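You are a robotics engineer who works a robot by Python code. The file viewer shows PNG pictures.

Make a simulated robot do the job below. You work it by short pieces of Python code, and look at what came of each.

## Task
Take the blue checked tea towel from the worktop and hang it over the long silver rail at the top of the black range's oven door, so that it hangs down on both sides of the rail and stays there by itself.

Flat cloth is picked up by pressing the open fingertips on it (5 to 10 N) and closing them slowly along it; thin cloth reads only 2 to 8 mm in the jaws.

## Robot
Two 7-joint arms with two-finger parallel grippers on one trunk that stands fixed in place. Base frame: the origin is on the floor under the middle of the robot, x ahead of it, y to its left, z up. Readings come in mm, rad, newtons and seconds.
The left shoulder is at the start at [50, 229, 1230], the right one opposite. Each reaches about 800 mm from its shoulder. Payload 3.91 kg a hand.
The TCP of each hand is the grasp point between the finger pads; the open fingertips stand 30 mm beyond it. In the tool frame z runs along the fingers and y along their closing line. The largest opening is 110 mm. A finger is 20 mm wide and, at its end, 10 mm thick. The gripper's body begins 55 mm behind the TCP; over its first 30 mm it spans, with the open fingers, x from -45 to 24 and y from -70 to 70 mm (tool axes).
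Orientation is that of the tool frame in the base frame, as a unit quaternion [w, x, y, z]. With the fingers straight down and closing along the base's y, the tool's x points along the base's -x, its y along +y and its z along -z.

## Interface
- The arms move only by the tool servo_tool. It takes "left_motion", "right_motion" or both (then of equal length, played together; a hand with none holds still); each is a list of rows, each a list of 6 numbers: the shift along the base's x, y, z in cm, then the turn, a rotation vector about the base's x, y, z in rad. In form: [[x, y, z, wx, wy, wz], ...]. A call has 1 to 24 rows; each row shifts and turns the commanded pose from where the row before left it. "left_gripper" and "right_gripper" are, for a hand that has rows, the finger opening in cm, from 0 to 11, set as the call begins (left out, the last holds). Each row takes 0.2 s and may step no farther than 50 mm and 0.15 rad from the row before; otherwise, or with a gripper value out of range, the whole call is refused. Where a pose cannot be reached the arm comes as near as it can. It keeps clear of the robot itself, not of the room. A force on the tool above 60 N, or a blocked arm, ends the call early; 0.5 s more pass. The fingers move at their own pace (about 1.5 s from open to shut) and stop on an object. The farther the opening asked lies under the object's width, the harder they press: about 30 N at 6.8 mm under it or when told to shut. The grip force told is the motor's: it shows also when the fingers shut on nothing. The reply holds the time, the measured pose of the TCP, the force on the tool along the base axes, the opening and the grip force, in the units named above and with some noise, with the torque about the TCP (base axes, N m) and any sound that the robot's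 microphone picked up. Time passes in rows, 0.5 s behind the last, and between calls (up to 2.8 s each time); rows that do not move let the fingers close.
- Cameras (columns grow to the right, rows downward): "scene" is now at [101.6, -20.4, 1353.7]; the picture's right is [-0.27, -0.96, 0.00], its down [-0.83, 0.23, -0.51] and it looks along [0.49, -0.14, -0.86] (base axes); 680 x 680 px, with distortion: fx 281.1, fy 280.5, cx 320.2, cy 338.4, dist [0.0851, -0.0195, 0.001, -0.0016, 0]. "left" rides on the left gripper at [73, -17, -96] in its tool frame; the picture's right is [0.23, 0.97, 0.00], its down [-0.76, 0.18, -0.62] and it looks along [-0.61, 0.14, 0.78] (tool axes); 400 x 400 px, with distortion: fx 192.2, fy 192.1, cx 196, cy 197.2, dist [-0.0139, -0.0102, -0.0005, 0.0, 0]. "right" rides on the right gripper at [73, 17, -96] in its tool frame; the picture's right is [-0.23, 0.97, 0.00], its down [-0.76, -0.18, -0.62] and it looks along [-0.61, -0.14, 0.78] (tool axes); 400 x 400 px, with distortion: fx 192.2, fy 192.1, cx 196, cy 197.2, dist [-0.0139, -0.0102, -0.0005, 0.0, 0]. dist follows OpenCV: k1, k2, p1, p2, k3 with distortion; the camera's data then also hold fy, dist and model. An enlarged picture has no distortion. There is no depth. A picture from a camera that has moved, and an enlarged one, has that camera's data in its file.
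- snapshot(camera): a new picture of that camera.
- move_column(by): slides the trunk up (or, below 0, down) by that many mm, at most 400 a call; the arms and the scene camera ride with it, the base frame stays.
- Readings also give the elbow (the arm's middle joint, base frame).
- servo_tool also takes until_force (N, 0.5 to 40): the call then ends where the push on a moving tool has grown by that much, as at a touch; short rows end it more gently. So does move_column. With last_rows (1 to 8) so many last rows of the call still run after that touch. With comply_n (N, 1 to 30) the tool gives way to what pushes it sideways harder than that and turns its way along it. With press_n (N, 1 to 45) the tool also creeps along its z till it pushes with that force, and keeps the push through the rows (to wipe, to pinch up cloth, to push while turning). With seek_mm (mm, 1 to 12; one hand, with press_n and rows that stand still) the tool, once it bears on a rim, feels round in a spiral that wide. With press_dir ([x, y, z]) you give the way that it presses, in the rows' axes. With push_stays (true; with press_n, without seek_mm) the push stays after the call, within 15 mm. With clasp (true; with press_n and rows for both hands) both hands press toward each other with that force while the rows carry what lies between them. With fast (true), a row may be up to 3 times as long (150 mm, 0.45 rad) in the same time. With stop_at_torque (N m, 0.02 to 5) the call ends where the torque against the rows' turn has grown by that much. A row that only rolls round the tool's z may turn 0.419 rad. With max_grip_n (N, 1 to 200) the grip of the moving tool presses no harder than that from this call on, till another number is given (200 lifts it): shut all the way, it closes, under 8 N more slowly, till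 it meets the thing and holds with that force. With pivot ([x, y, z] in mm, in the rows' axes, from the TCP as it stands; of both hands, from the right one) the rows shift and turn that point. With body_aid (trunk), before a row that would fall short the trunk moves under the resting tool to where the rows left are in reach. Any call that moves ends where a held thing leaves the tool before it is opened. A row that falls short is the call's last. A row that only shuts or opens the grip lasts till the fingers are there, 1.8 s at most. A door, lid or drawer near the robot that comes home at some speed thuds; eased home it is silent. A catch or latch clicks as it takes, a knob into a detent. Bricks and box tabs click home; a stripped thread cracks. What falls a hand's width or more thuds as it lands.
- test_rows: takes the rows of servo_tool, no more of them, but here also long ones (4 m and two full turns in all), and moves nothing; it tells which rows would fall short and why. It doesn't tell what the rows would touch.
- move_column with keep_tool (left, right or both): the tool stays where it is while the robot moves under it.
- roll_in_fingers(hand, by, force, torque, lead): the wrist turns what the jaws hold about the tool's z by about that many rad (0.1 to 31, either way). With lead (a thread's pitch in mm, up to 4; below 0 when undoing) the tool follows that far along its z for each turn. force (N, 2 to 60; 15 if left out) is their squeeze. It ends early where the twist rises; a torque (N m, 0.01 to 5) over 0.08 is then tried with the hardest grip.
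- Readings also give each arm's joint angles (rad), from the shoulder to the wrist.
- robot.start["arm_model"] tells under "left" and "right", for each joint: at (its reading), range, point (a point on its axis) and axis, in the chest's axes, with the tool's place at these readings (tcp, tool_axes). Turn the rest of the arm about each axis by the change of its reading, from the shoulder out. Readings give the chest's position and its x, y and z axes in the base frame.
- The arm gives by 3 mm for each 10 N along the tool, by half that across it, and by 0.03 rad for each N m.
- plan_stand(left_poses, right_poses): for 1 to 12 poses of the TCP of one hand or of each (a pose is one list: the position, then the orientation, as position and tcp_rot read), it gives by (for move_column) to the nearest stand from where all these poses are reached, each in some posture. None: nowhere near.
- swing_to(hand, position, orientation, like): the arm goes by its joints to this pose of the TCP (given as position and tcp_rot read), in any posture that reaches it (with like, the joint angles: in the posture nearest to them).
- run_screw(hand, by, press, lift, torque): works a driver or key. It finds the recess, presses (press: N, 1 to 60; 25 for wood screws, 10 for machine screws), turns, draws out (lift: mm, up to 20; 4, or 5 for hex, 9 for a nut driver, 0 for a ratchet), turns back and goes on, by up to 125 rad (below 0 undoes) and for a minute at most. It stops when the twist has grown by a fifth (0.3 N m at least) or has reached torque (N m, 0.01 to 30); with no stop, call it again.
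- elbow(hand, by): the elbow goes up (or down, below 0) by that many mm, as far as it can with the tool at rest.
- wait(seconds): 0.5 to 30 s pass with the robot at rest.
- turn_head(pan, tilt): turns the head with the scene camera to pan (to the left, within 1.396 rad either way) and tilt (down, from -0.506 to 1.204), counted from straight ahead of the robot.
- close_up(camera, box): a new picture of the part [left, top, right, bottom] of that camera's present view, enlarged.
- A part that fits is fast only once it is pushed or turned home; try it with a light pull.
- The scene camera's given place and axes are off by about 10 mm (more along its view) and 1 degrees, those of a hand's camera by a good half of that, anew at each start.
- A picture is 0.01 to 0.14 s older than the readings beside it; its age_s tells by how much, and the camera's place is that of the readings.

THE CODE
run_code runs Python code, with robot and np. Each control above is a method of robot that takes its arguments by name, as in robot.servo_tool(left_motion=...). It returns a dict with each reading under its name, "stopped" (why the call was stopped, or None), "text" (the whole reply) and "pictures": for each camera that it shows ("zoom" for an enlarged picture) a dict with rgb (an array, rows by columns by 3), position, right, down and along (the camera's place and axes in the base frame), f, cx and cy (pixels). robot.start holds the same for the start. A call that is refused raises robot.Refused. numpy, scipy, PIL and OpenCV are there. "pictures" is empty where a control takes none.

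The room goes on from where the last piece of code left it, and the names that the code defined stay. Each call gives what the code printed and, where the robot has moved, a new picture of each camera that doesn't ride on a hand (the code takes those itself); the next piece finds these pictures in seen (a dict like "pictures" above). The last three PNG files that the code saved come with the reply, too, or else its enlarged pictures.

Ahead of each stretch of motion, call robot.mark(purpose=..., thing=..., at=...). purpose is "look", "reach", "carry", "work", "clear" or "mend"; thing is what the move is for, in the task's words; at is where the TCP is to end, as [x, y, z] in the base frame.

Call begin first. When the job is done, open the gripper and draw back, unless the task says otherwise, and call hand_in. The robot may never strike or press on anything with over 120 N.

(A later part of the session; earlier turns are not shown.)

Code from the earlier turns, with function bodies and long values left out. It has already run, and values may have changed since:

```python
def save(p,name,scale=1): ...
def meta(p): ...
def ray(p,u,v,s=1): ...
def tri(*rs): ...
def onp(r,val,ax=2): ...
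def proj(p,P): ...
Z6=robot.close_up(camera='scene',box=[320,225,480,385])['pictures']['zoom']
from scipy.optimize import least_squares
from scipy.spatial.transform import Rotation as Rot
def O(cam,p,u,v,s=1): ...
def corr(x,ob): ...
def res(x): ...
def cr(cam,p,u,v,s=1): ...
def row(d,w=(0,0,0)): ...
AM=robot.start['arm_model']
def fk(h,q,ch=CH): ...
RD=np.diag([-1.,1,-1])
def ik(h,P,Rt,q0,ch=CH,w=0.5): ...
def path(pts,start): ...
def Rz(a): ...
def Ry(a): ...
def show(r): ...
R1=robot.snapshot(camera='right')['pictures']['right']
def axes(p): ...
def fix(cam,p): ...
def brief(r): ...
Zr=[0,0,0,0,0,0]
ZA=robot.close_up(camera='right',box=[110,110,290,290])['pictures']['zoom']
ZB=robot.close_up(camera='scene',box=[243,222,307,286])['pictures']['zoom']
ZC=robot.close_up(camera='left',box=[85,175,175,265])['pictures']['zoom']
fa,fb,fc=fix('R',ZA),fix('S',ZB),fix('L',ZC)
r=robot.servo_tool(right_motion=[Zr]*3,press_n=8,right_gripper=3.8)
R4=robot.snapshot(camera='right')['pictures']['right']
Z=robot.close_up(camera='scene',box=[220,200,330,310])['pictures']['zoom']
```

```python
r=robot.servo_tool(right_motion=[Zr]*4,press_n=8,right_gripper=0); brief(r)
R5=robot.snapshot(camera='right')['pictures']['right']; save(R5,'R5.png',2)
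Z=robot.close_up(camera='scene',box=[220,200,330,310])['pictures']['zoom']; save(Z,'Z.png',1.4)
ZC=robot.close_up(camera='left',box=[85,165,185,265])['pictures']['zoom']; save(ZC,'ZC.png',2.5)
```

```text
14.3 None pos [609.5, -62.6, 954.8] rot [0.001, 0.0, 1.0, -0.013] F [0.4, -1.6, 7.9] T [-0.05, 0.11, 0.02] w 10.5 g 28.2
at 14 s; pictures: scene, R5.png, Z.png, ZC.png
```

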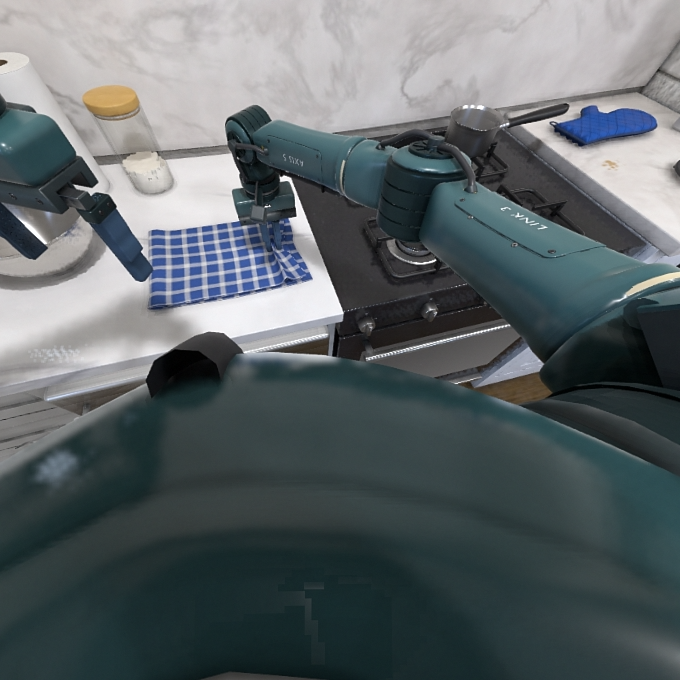

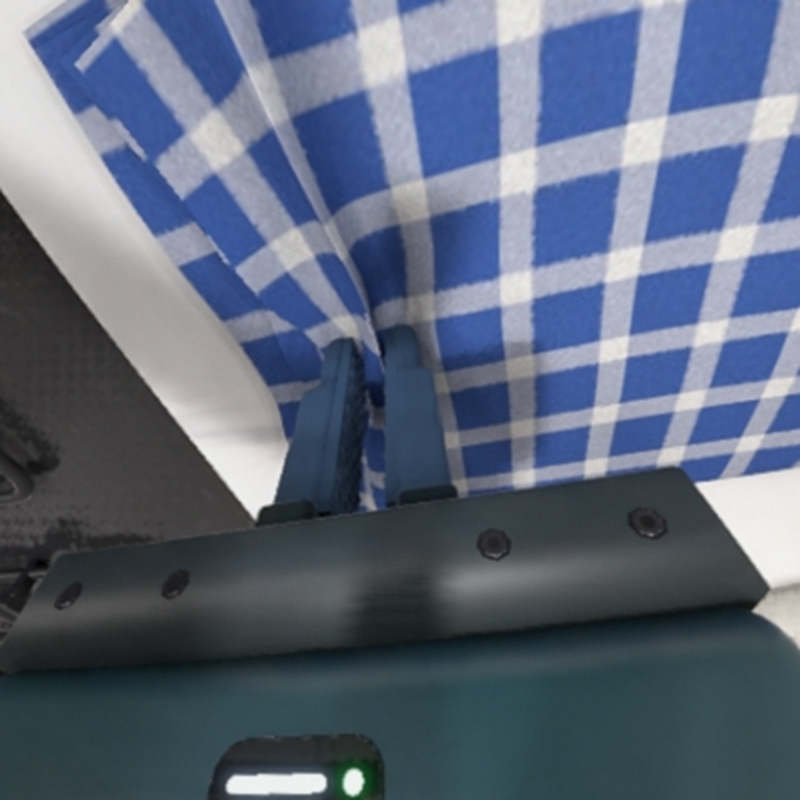

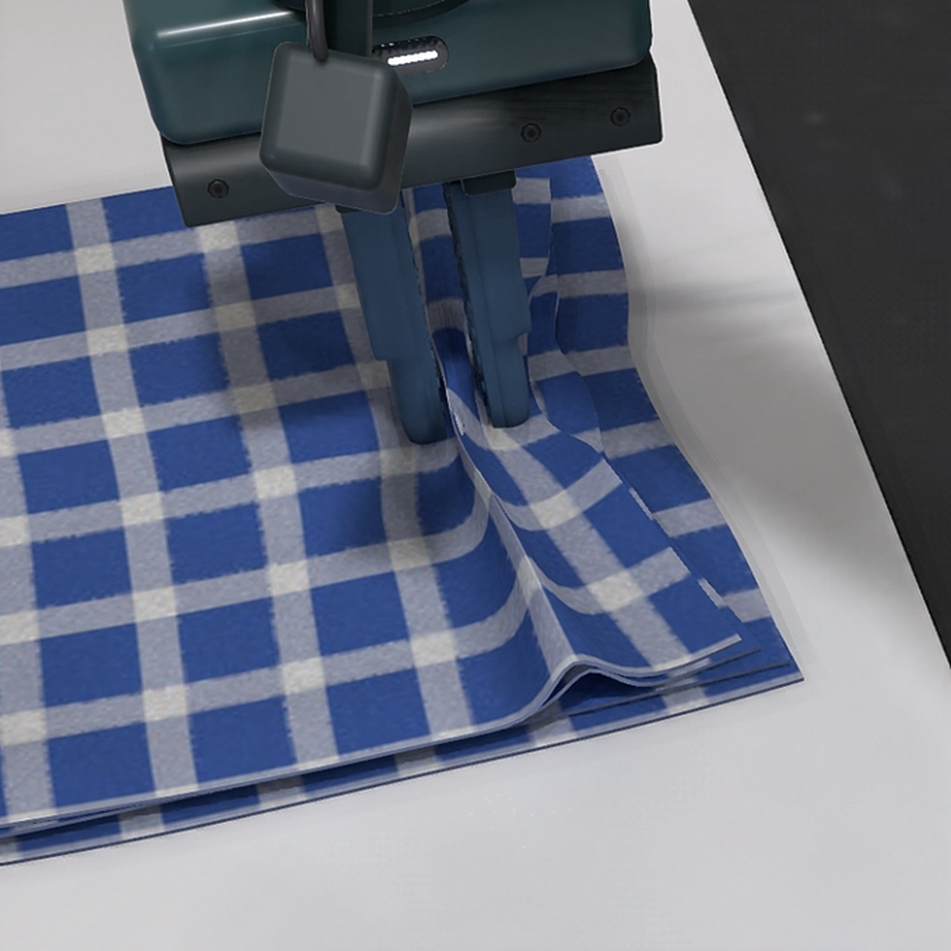

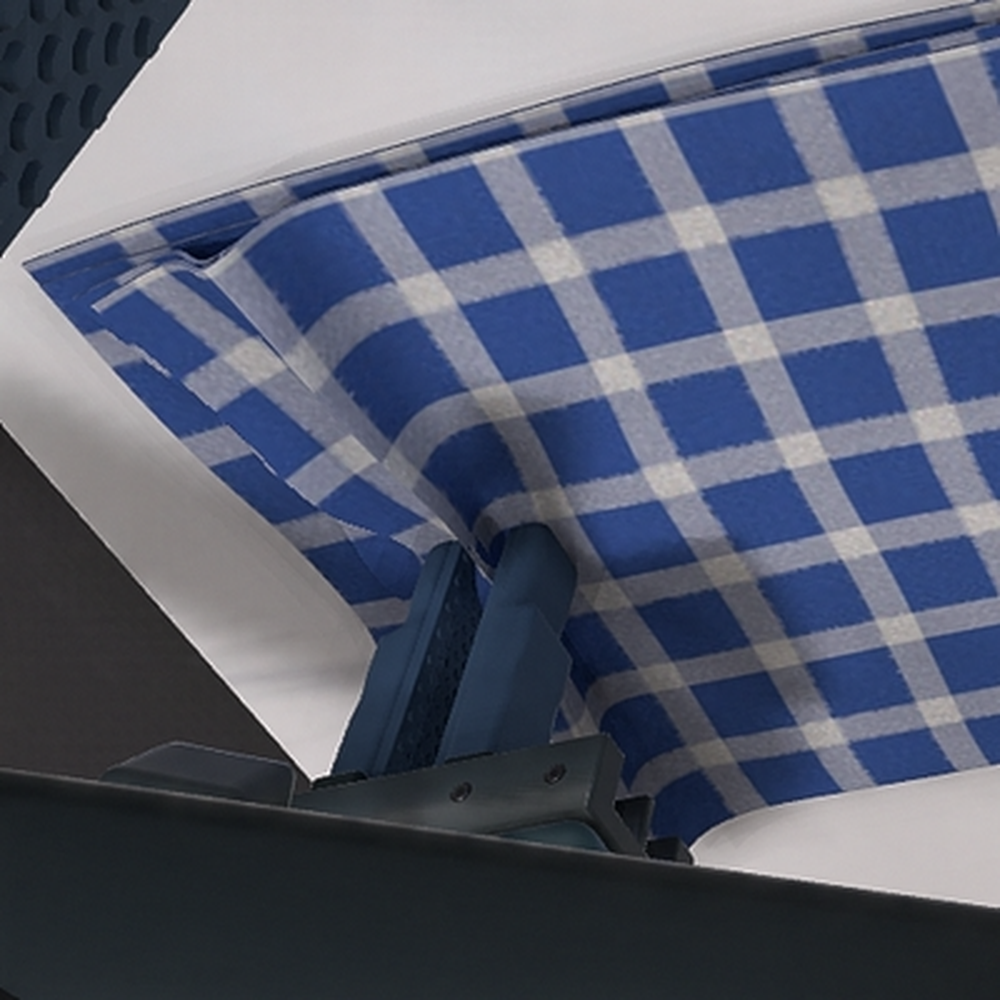

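```python
robot.mark(purpose='carry',thing='blue checked tea towel',at=[598,-58,1035])
r=robot.servo_tool(right_motion=[row([0,0,8]),row([-2,1,16],[0.009,0,0]),row([-3,1,22],[0.009,0,0]),row([-4,1,22]),row([-2,1,14])]); brief(r)
R6=robot.snapshot(camera='right')['pictures']['right']; save(R6,'R6.png',2)
Z=robot.close_up(camera='scene',box=[150,150,340,340])['pictures']['zoom']; save(Z,'Z.png',1.4)
ZC=robot.close_up(camera='left',box=[75,130,255,310])['pictures']['zoom']; save(ZC,'ZC.png',2.5)
```

```text
15.7 None pos [597.4, -56.7, 1031.8] rot [0.001, 0.0, 1.0, -0.002] F [0.0, 0.3, -0.2] T [0.02, -0.03, 0.0] w 10.1 g 26.1
at 16 s; pictures: scene, R6.png, Z.png, ZC.png
```

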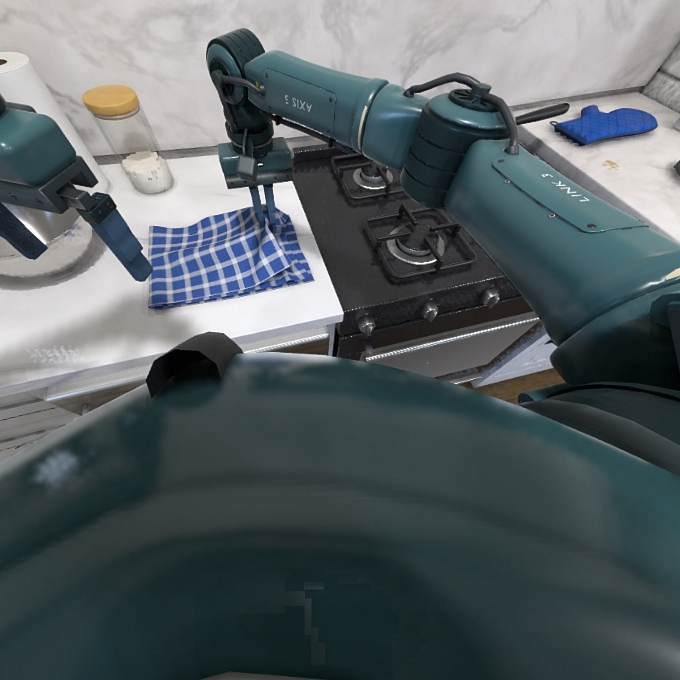

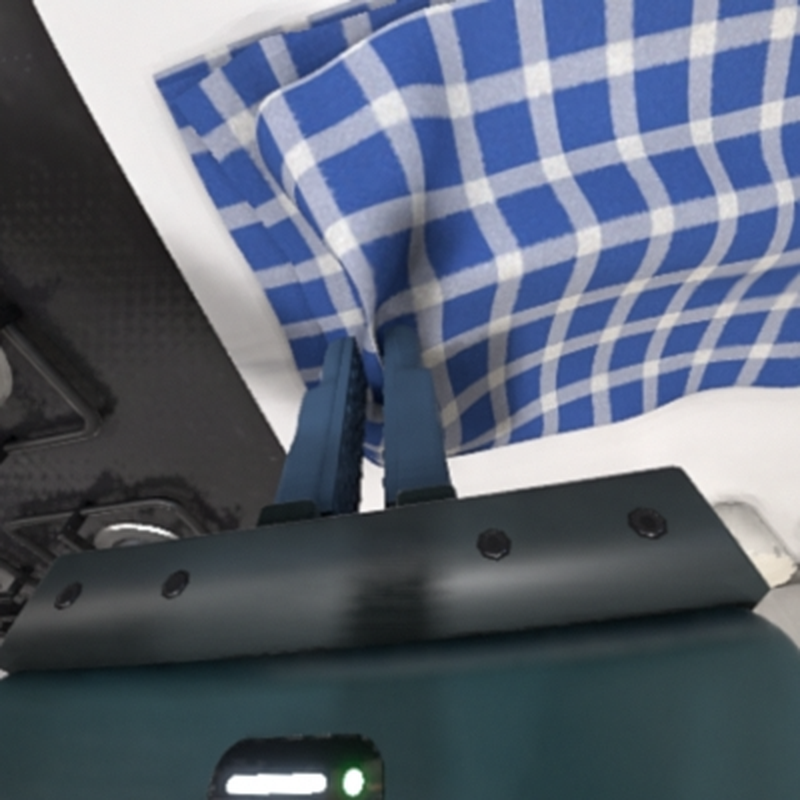

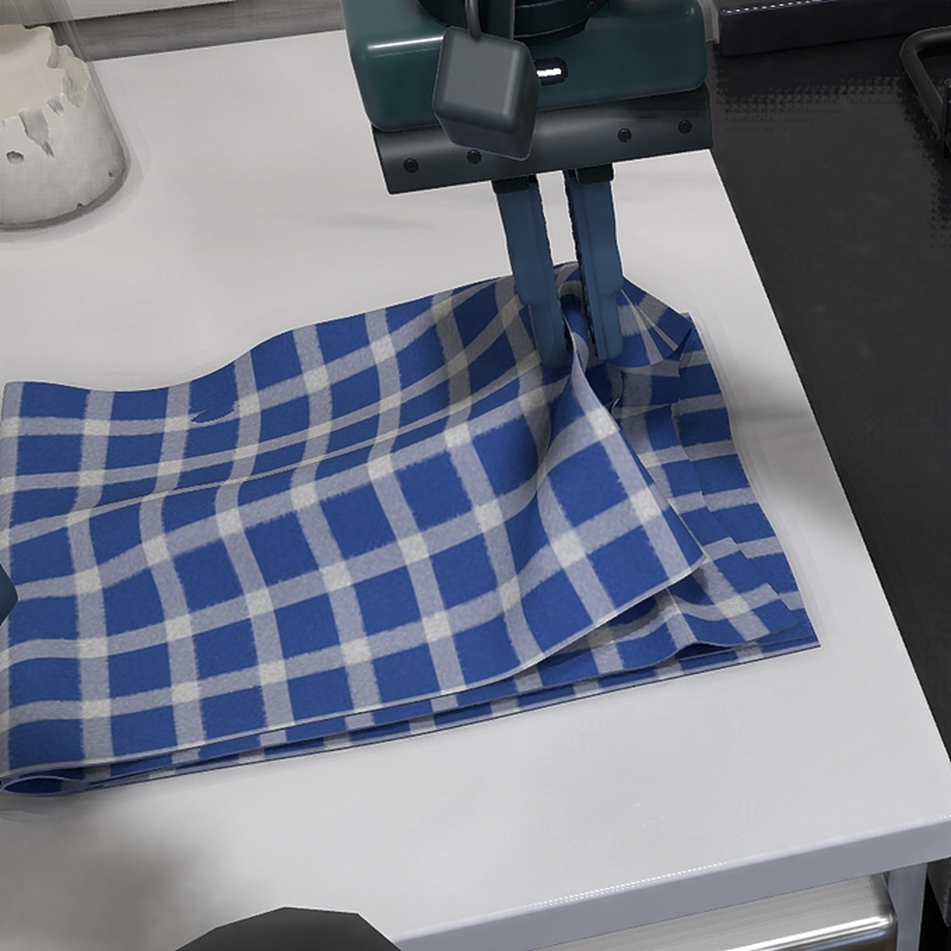

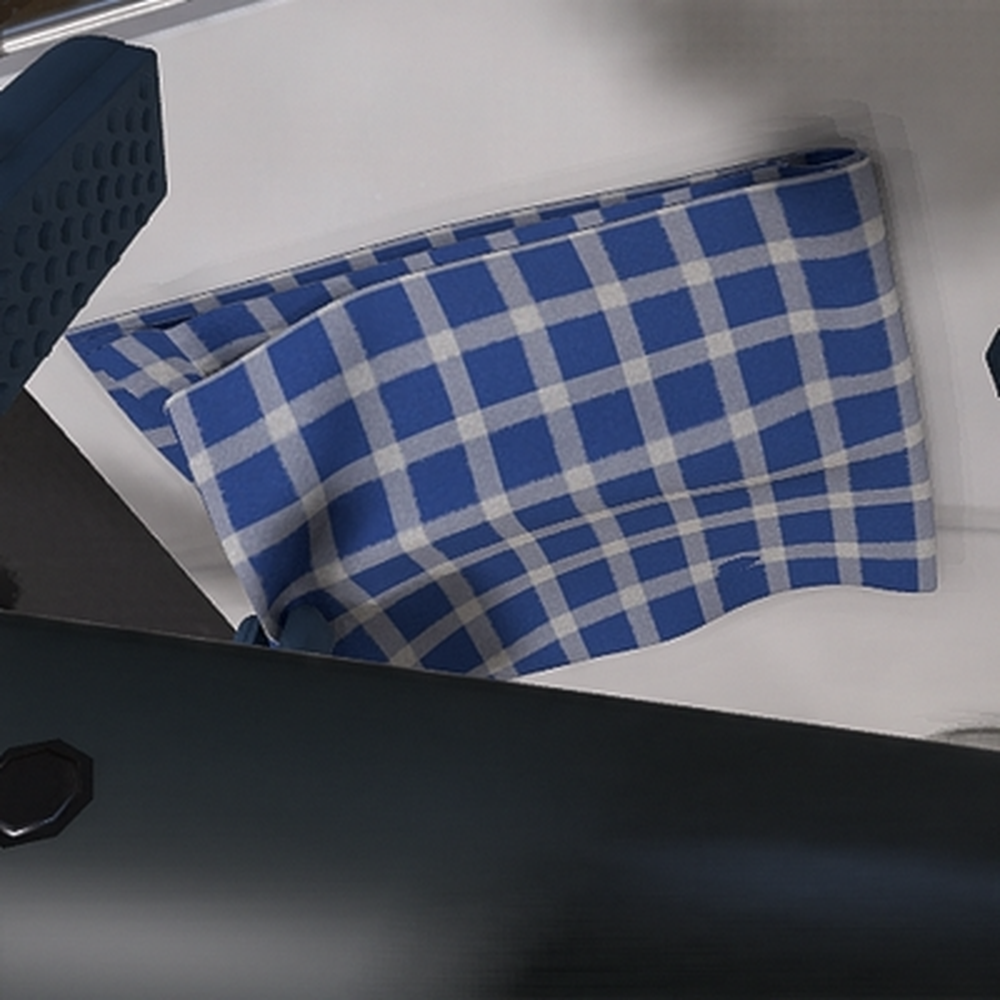

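```python
ZA=robot.close_up(camera='right',box=[60,20,260,220])['pictures']['zoom']; save(ZA,'ZA.png',2.5)
ZB=robot.close_up(camera='scene',box=[250,195,320,265])['pictures']['zoom']; save(ZB,'ZB.png',1.5)
ZD=robot.close_up(camera='scene',box=[245,235,320,310])['pictures']['zoom']; save(ZD,'ZD.png',1.5)
```

```text
at 16 s; pictures: ZA.png, ZB.png, ZD.png
```

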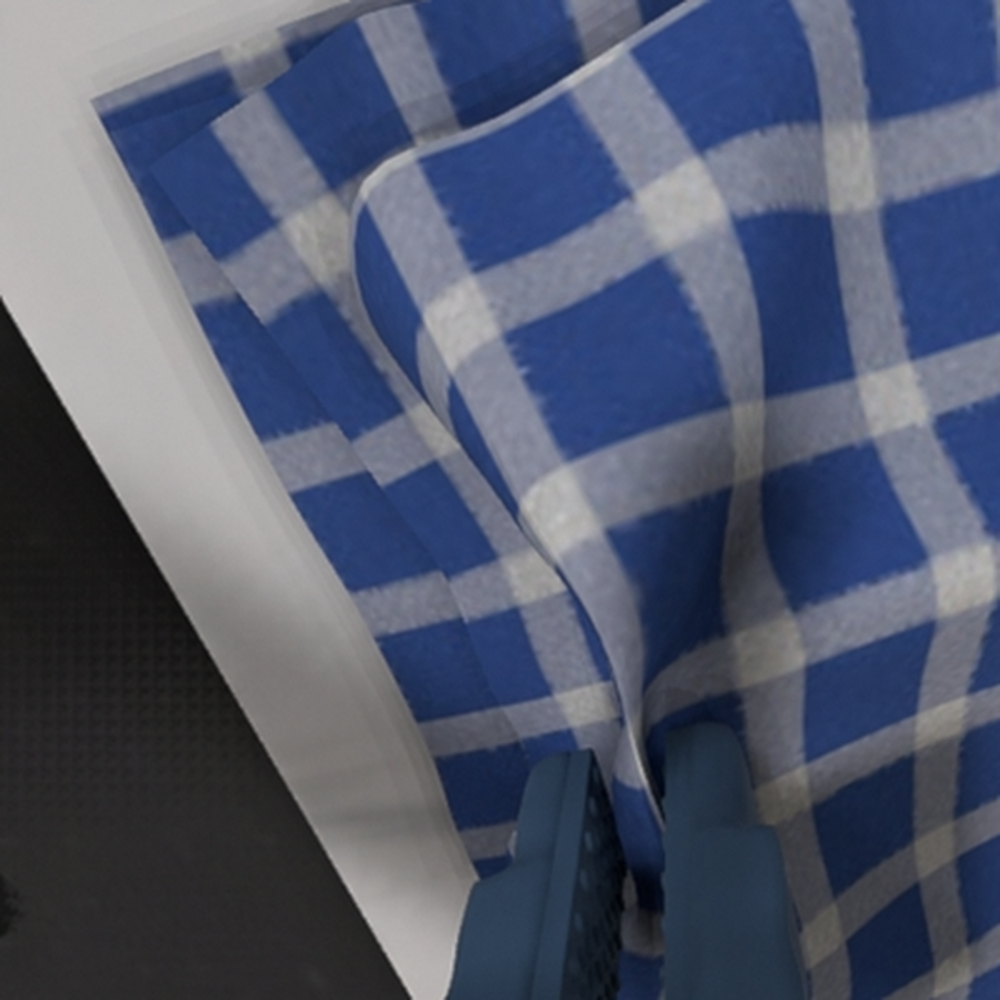

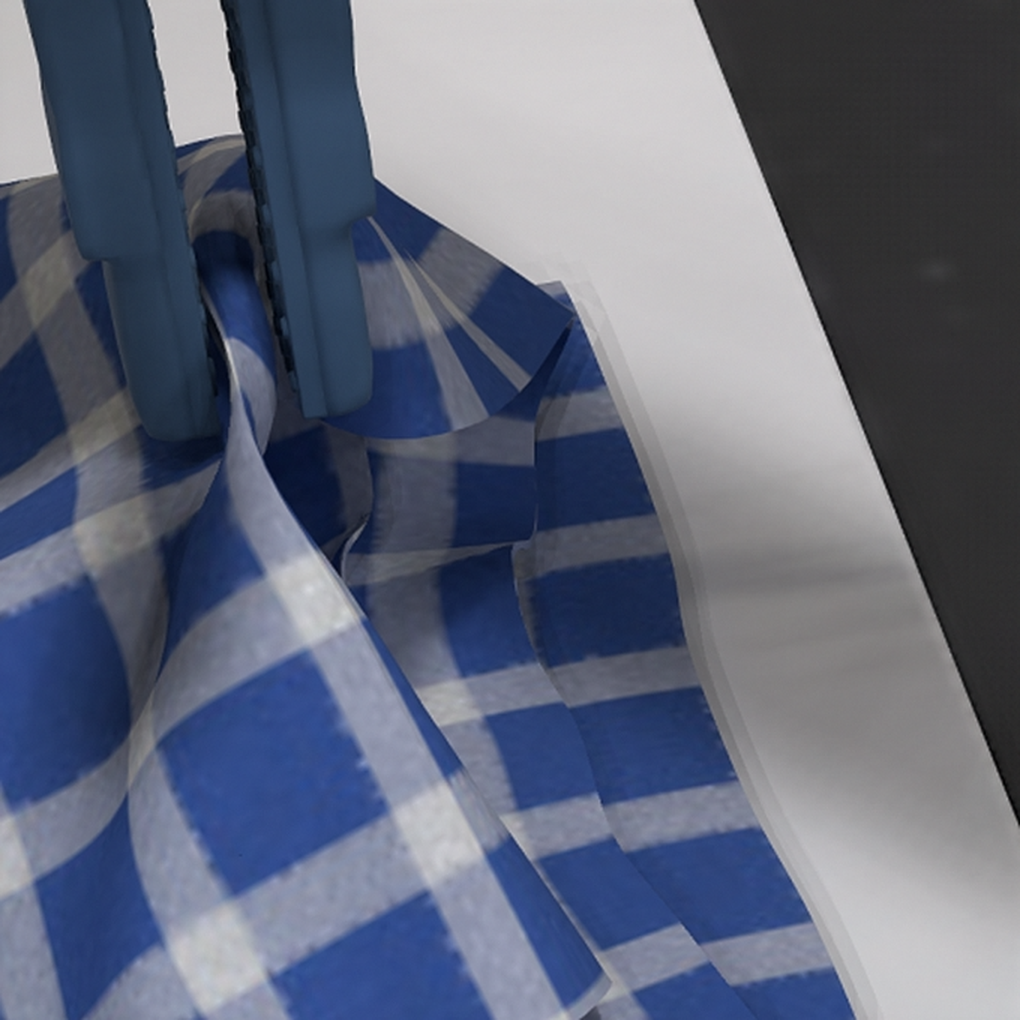

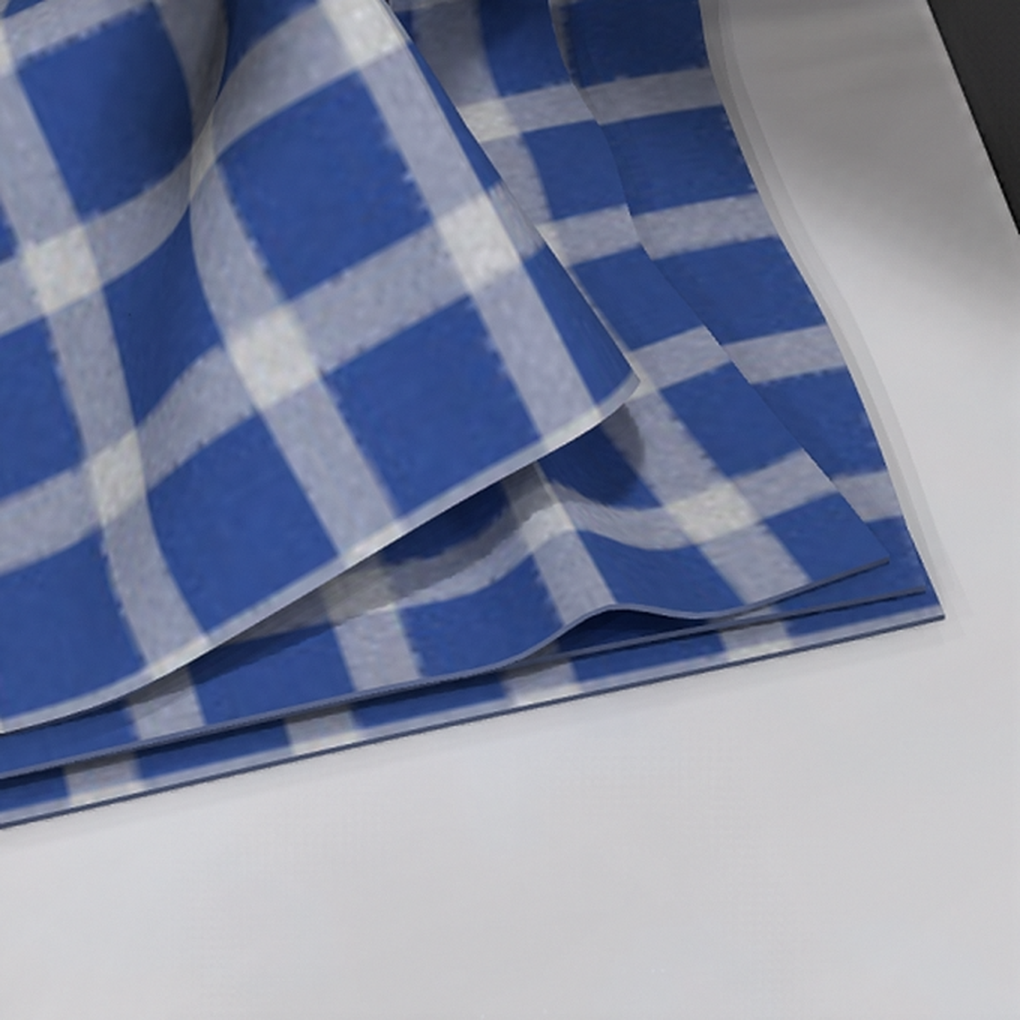

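```python
fa,fb,fd=fix('R',ZA),fix('S',ZB),fix('S',ZD); fz=fix('S',Z); fc=fix('L',ZC)
print('top near corner',tri(ray(fa,362,190,2.5),ray(fd,638,380,1.5),ray(fc,168,400,2.5)))
print('bottom NR',tri(ray(fa,92,100,2.5),ray(fd,943,617,1.5)),'layer2 NR',tri(ray(fa,150,165,2.5),ray(fd,888,562,1.5)))
print('bottom edge',[onp(ray(fb,u,v,1.5),917).tolist() for u,v in [(562,282),(680,590),(740,790),(855,1015)]])
print('counter edge S',[onp(ray(fb,u,v,1.5),914).tolist() for u,v in [(695,0),(1019,820)]])
print('counter edge R',[onp(ray(fa,u,v,2.5),914).tolist() for u,v in [(0,295),(412,999)]])
print('crease',onp(ray(fc,868,160,2.5),922),onp(ray(fc,935,590,2.5),922))
f=fix('R',R1)
print('grate left finger',tri(ray(f,128,310,2),cr('S',Z6,376,76,1.5)),'ring',tri(ray(f,40,165,2),cr('S',Z6,500,318,1.5)))
# gripper housing corners in the tool frame, from the scene camera (near face assumed at tool x=24)
P=np.array(r['right_position'])
for u,v in [(385,195),(710,148),(372,128),(712,85),(355,110),(708,70)]:
    print((u,v),np.round(onp(ray(fz,u,v,1.4),P[0]-24,0)-P))
print(robot.test_rows(right_motion=[row([12,-12,-75]),row([0,-50,0]),row([0,-60,35],[0.5,0,0]),row([0,-25,-25],[0.46,0,0]),row([0,25,-28])])['text'])
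```

```text
top near corner (array([517. , -83.6, 950. ]), [3.2, 5.4, 2.6])
bottom NR (array([ 493.4, -128.3,  916.6]), [0.0, 0.0]) layer2 NR (array([ 503.7, -122.2,  920.1]), [0.1, 0.1])
bottom edge [[719.4, -122.1, 917.0], [638.0, -123.8, 917.0], [590.4, -122.4, 917.0], [538.9, -127.8, 917.0]]
counter edge S [[796.8, -163.7, 914.0], [576.1, -163.9, 914.0]]
counter edge R [[514.0, -163.8, 914.0], [707.1, -163.8, 914.0]]
crease [498.7 193.5 922. ] [736.6 189.5 922. ]
grate left finger (array([ 577.6, -303.6,  920.5]), [2.0, 2.0]) ring (array([ 475.6, -316. ,  896.2]), [1.2, 1.2])
(385, 195) [-24.  56.  53.]
(710, 148) [-24. -54.  53.]
(372, 128) [-24.  54.  75.]
(712, 85) [-24. -56.  74.]
(355, 110) [-24.  58.  82.]
(708, 70) [-24. -55.  79.]
right hand would fall short: row 4, 5 (row 4: joint 7 at its end (1 is at the shoulder); short by 15.0 mm and 0.209 rad; another posture of the arm reaches the last pose; with body_aid the robot looks for a place from which the rows are in reach)
at 16 s; pictures: scene
```

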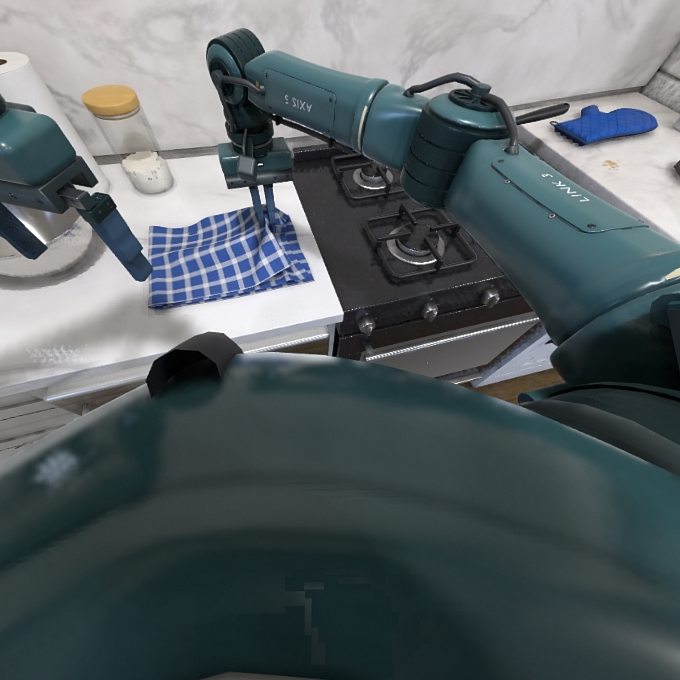

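```python
def Rx(a): return Rot.from_rotvec([a,0,0]).as_matrix()
qn=np.array(r['right_joint angles']); CH=np.array(r['chest position']); print(qn,r['right_elbow'])
for tilt in (0.85,1.0):
  for yaw in (0,-0.15,-0.3):
    Rt=Rz(yaw)@Rx(tilt)@RD; Ct=np.array([609,-158,920.]); T=Ct-30*Rt[:,2]
    out=[]
    for j3 in (-0.9,-1.4,-1.9,-2.4):
        q=qn.copy(); q[2]=j3
        lo,hi=np.array(AM['right']['range']).T
        def f_(v):
            q=np.r_[v[:2],j3,v[2:]]; p,R,_=fk('right',q,CH); return np.r_[p-T,300*Rot.from_matrix(R@Rt.T).as_rotvec()]
        s=least_squares(f_,np.r_[qn[:2],qn[3:]]); q=np.r_[s.x[:2],j3,s.x[2:]]
        print(tilt,yaw,np.round(q,2),round(np.linalg.norm(s.fun),1),np.round(fk('right',q,CH)[2][3]))
```

```text
[ 1.503  0.101 -1.456  0.834 -1.696  1.606 -2.416] [359.8, -239.2, 1212.7]
0.85 0 [ 1.08  0.42 -0.9   0.65 -1.34  1.42 -3.15] 0.0 [ 312. -340. 1107.]
0.85 0 [ 1.23  0.47 -1.4   0.65 -0.88  1.29 -3.21] 0.0 [ 319. -353. 1139.]
0.85 0 [ 1.38  0.46 -1.9   0.65 -0.42  1.2  -3.33] 0.0 [ 329. -351. 1173.]
0.85 0 [ 1.52  0.38 -2.4   0.65  0.09  1.18 -3.49] 0.0 [ 341. -332. 1202.]
0.85 -0.15 [ 1.    0.52 -0.9   0.89 -1.34  1.26 -2.93] 0.0 [ 289. -370. 1093.]
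0.85 -0.15 [ 1.19  0.6  -1.4   0.89 -0.91  1.09 -3.02] 0.0 [ 300. -387. 1137.]
0.85 -0.15 [ 1.41  0.58 -1.9   0.89 -0.45  0.97 -3.19] 0.0 [ 314. -384. 1182.]
0.85 -0.15 [ 1.59  0.48 -2.4   0.89  0.09  0.94 -3.42] 0.0 [ 331. -360. 1223.]
0.85 -0.3 [ 0.93  0.6  -0.9   1.08 -1.39  1.11 -2.73] 0.0 [ 270. -391. 1084.]
0.85 -0.3 [ 1.17  0.68 -1.4   1.08 -0.98  0.91 -2.83] 0.0 [ 283. -410. 1136.]
0.85 -0.3 [ 1.42  0.67 -1.9   1.08 -0.51  0.77 -3.03] 0.0 [ 301. -406. 1188.]
0.85 -0.3 [ 1.64  0.55 -2.4   1.08  0.1   0.72 -3.35] 0.0 [ 322. -380. 1237.]
1.0 0 [ 1.09  0.37 -0.9   0.47 -1.18  1.46 -3.3 ] 0.0 [ 317. -328. 1108.]
1.0 0 [ 1.2   0.42 -1.4   0.47 -0.71  1.37 -3.37] 0.0 [ 322. -337. 1129.]
1.0 0 [ 1.31  0.41 -1.9   0.47 -0.24  1.32 -3.47] 0.0 [ 330. -335. 1152.]
1.0 0 [ 1.41  0.35 -2.4   0.47  0.25  1.33 -3.58] 0.0 [ 339. -323. 1171.]
1.0 -0.15 [ 0.97  0.52 -0.9   0.81 -1.16  1.25 -3.08] 0.0 [ 286. -369. 1087.]
1.0 -0.15 [ 1.15  0.59 -1.4   0.81 -0.71  1.11 -3.19] 0.0 [ 297. -385. 1127.]
1.0 -0.15 [ 1.35  0.58 -1.9   0.81 -0.24  1.03 -3.37] 0.0 [ 312. -382. 1167.]
1.0 -0.15 [ 1.52  0.48 -2.4   0.81  0.28  1.04 -3.57] 0.0 [ 330. -360. 1202.]
1.0 -0.3 [ 0.89  0.61 -0.9   1.03 -1.19  1.06 -2.9 ] 0.0 [ 262. -395. 1077.]
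1.0 -0.3 [ 1.12  0.69 -1.4   1.03 -0.75  0.89 -3.04] 0.0 [ 277. -412. 1126.]
1.0 -0.3 [ 1.37  0.68 -1.9   1.03 -0.25  0.79 -3.27] 0.0 [ 296. -409. 1174.]
1.0 -0.3 [ 1.58  0.57 -2.4   1.03  0.33  0.8  -3.57] 0.0 [ 319. -384. 1219.]
at 16 s; pictures: none, as the robot has not moved
```

```python
P=np.array(r['right_position'])
robot.mark(purpose='mend',thing='blue checked tea towel (only its top layer was caught): lay it back',at=[609,-65,955])
r=robot.servo_tool(right_motion=path([[600,-60,1019],[605,-65,997],[608,-68,976],[609,-66,964],[609,-65,959]],P)); brief(r)
r=robot.servo_tool(right_motion=[Zr]*3,press_n=8); brief(r)
R7=robot.snapshot(camera='right')['pictures']['right']; save(R7,'R7.png',2)
Z=robot.close_up(camera='scene',box=[220,200,330,310])['pictures']['zoom']; save(Z,'Z.png',1.4)
```

```text
17.6 None pos [608.1, -65.6, 959.3] rot [0.0, 0.0, 1.0, -0.002] F [-0.3, -0.9, 0.4] T [-0.05, 0.01, -0.04] w 10.1 g 26.9
18.4 None pos [607.6, -64.6, 954.1] rot [0.001, 0.0, 1.0, -0.002] F [-1.1, -0.6, 7.3] T [-0.08, 0.05, 0.0] w 10.2 g 26.7
at 18 s; pictures: scene, R7.png, Z.png
```

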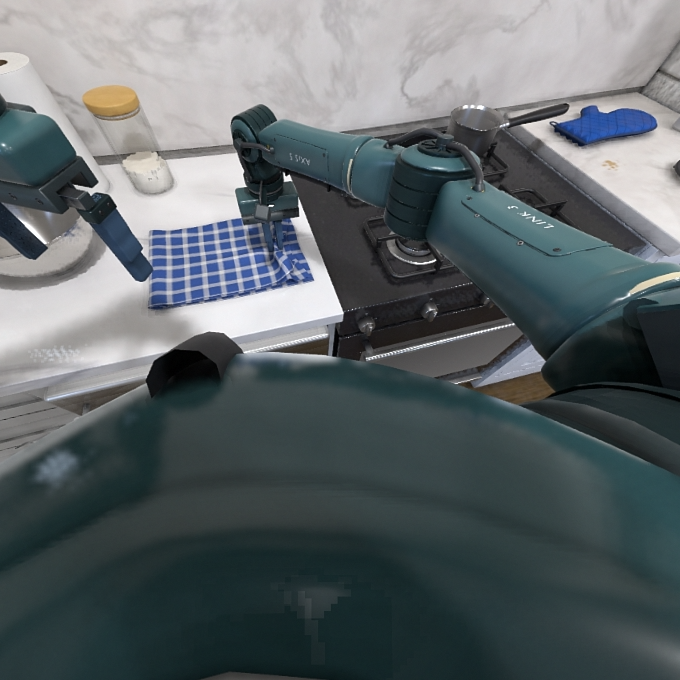

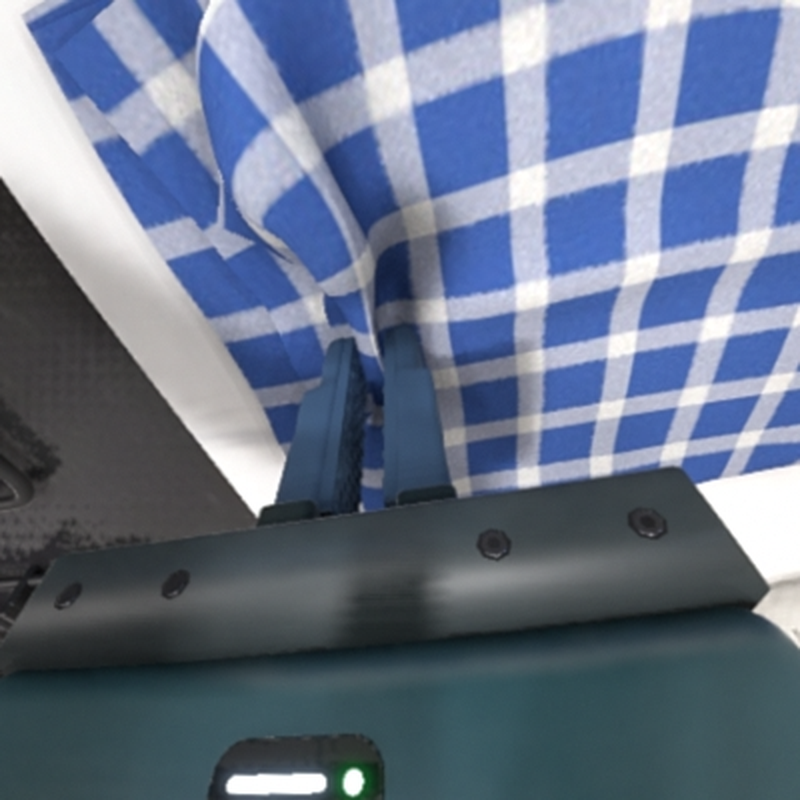

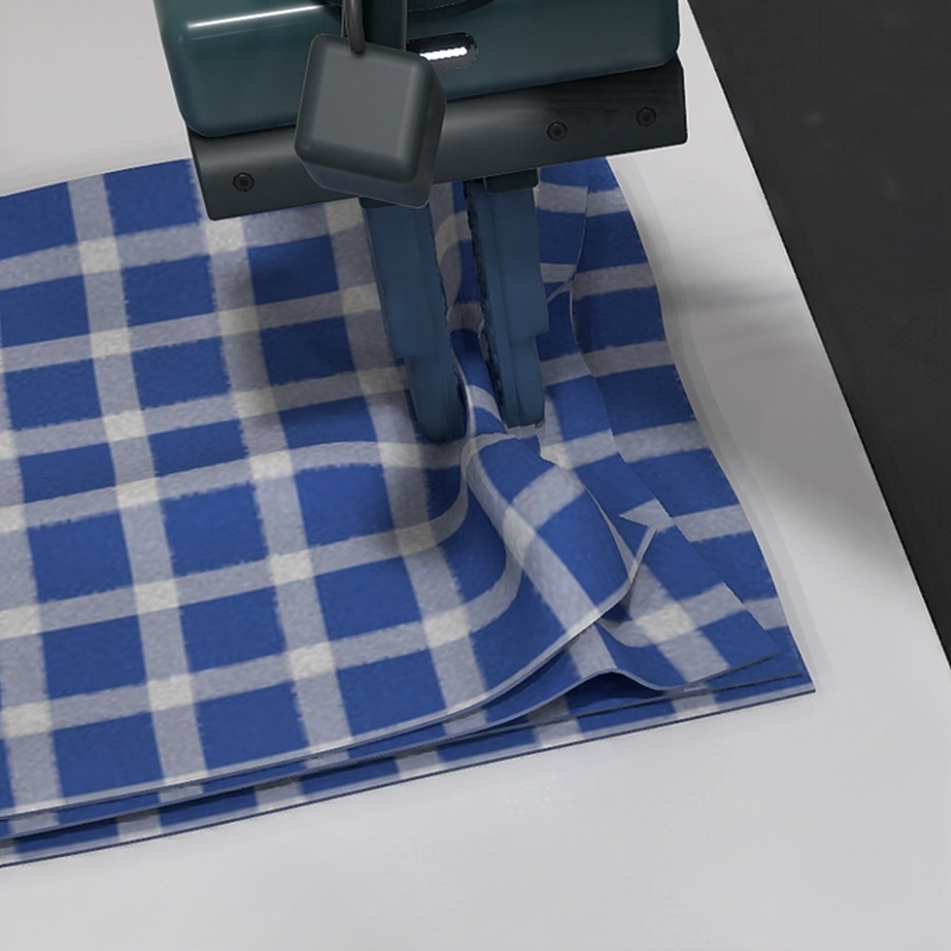

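```python
robot.mark(purpose='mend',thing='slide the tea towel so its open end juts over the worktop edge',at=[608,-150,955])
r=robot.servo_tool(right_motion=[row([0,-6,0],[-0.012,0,0])]+[row([0,-8,0])]*5,press_n=8,right_gripper=5.0); brief(r)
R7=robot.snapshot(camera='right')['pictures']['right']; save(R7,'R7.png',2)
Z=robot.close_up(camera='scene',box=[235,195,355,315])['pictures']['zoom']; save(Z,'Z.png',1.4)
```

```text
20.0 None pos [608.0, -110.0, 953.3] rot [0.003, -0.002, 1.0, -0.004] F [0.7, 2.6, 7.6] T [-0.02, 0.01, 0.02] w 49.5 g 0.1
at 20 s; pictures: scene, R7.png, Z.png
```

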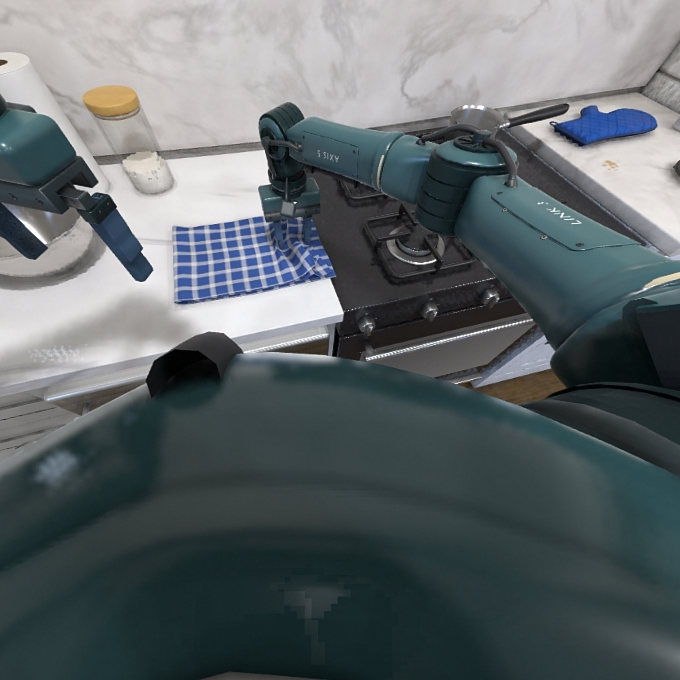

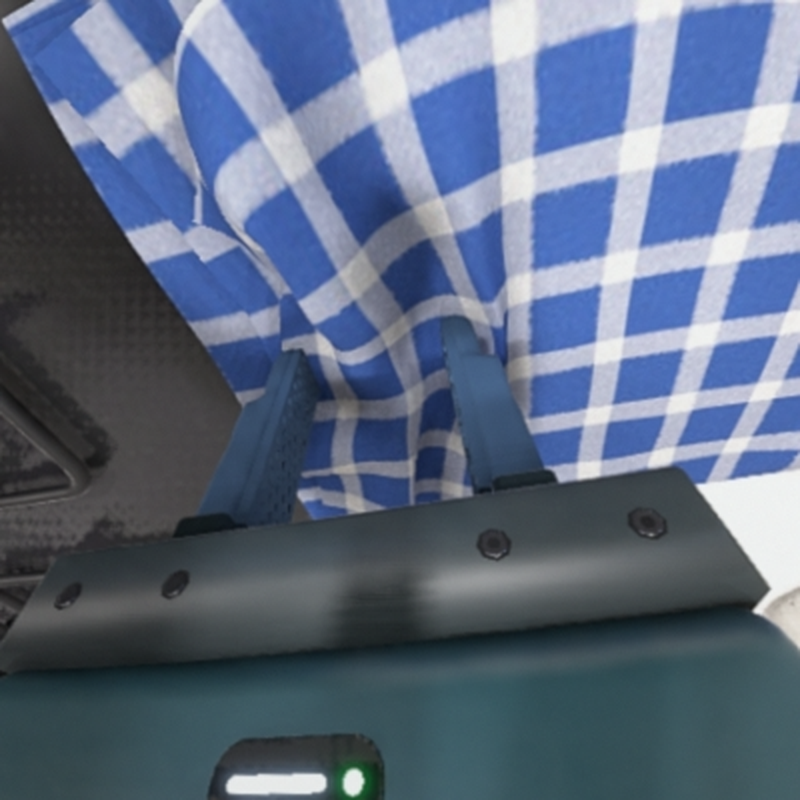

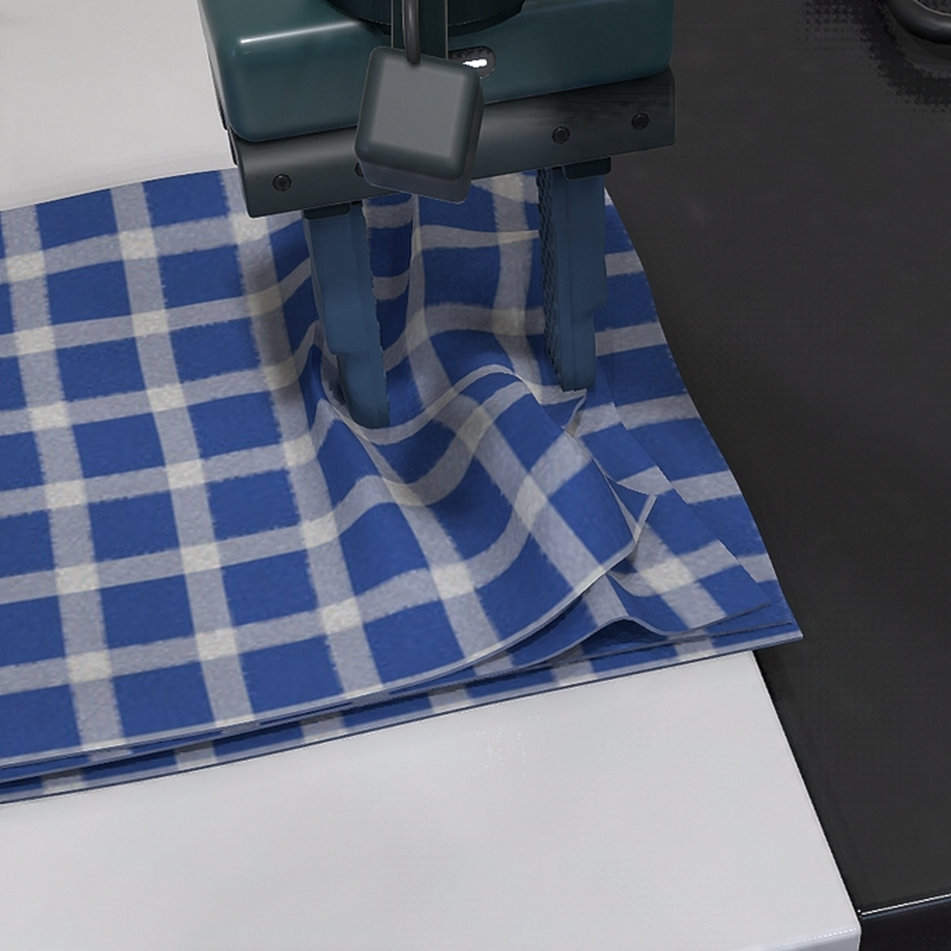

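```python
ZB=robot.close_up(camera='scene',box=[272,212,342,282])['pictures']['zoom']; save(ZB,'ZB.png',1.5)
ZA=robot.close_up(camera='right',box=[60,80,260,280])['pictures']['zoom']; save(ZA,'ZA.png',2.5)
ZC=robot.close_up(camera='left',box=[70,170,180,280])['pictures']['zoom']; save(ZC,'ZC.png',2.5)
fz=fix('S',Z)
for n,(u,v),z in [('NR',(803,637),915),('bot mid',(680,380),915),('bot far',(612,205),915),('l2 NR',(771,603),921),('l2 mid',(612,395),921),('top mid',(585,392),924)]: print(n,onp(ray(fz,u,v,1.4),z))
```

```text
NR [ 494.9 -178.2  915. ]
bot mid [ 601.4 -173.2  915. ]
bot far [ 683.5 -174.   915. ]
l2 NR [ 503.7 -171.4  921. ]
l2 mid [ 593.6 -150.3  921. ]
top mid [ 593.5 -142.3  924. ]
at 20 s; pictures: ZB.png, ZA.png, ZC.png
```

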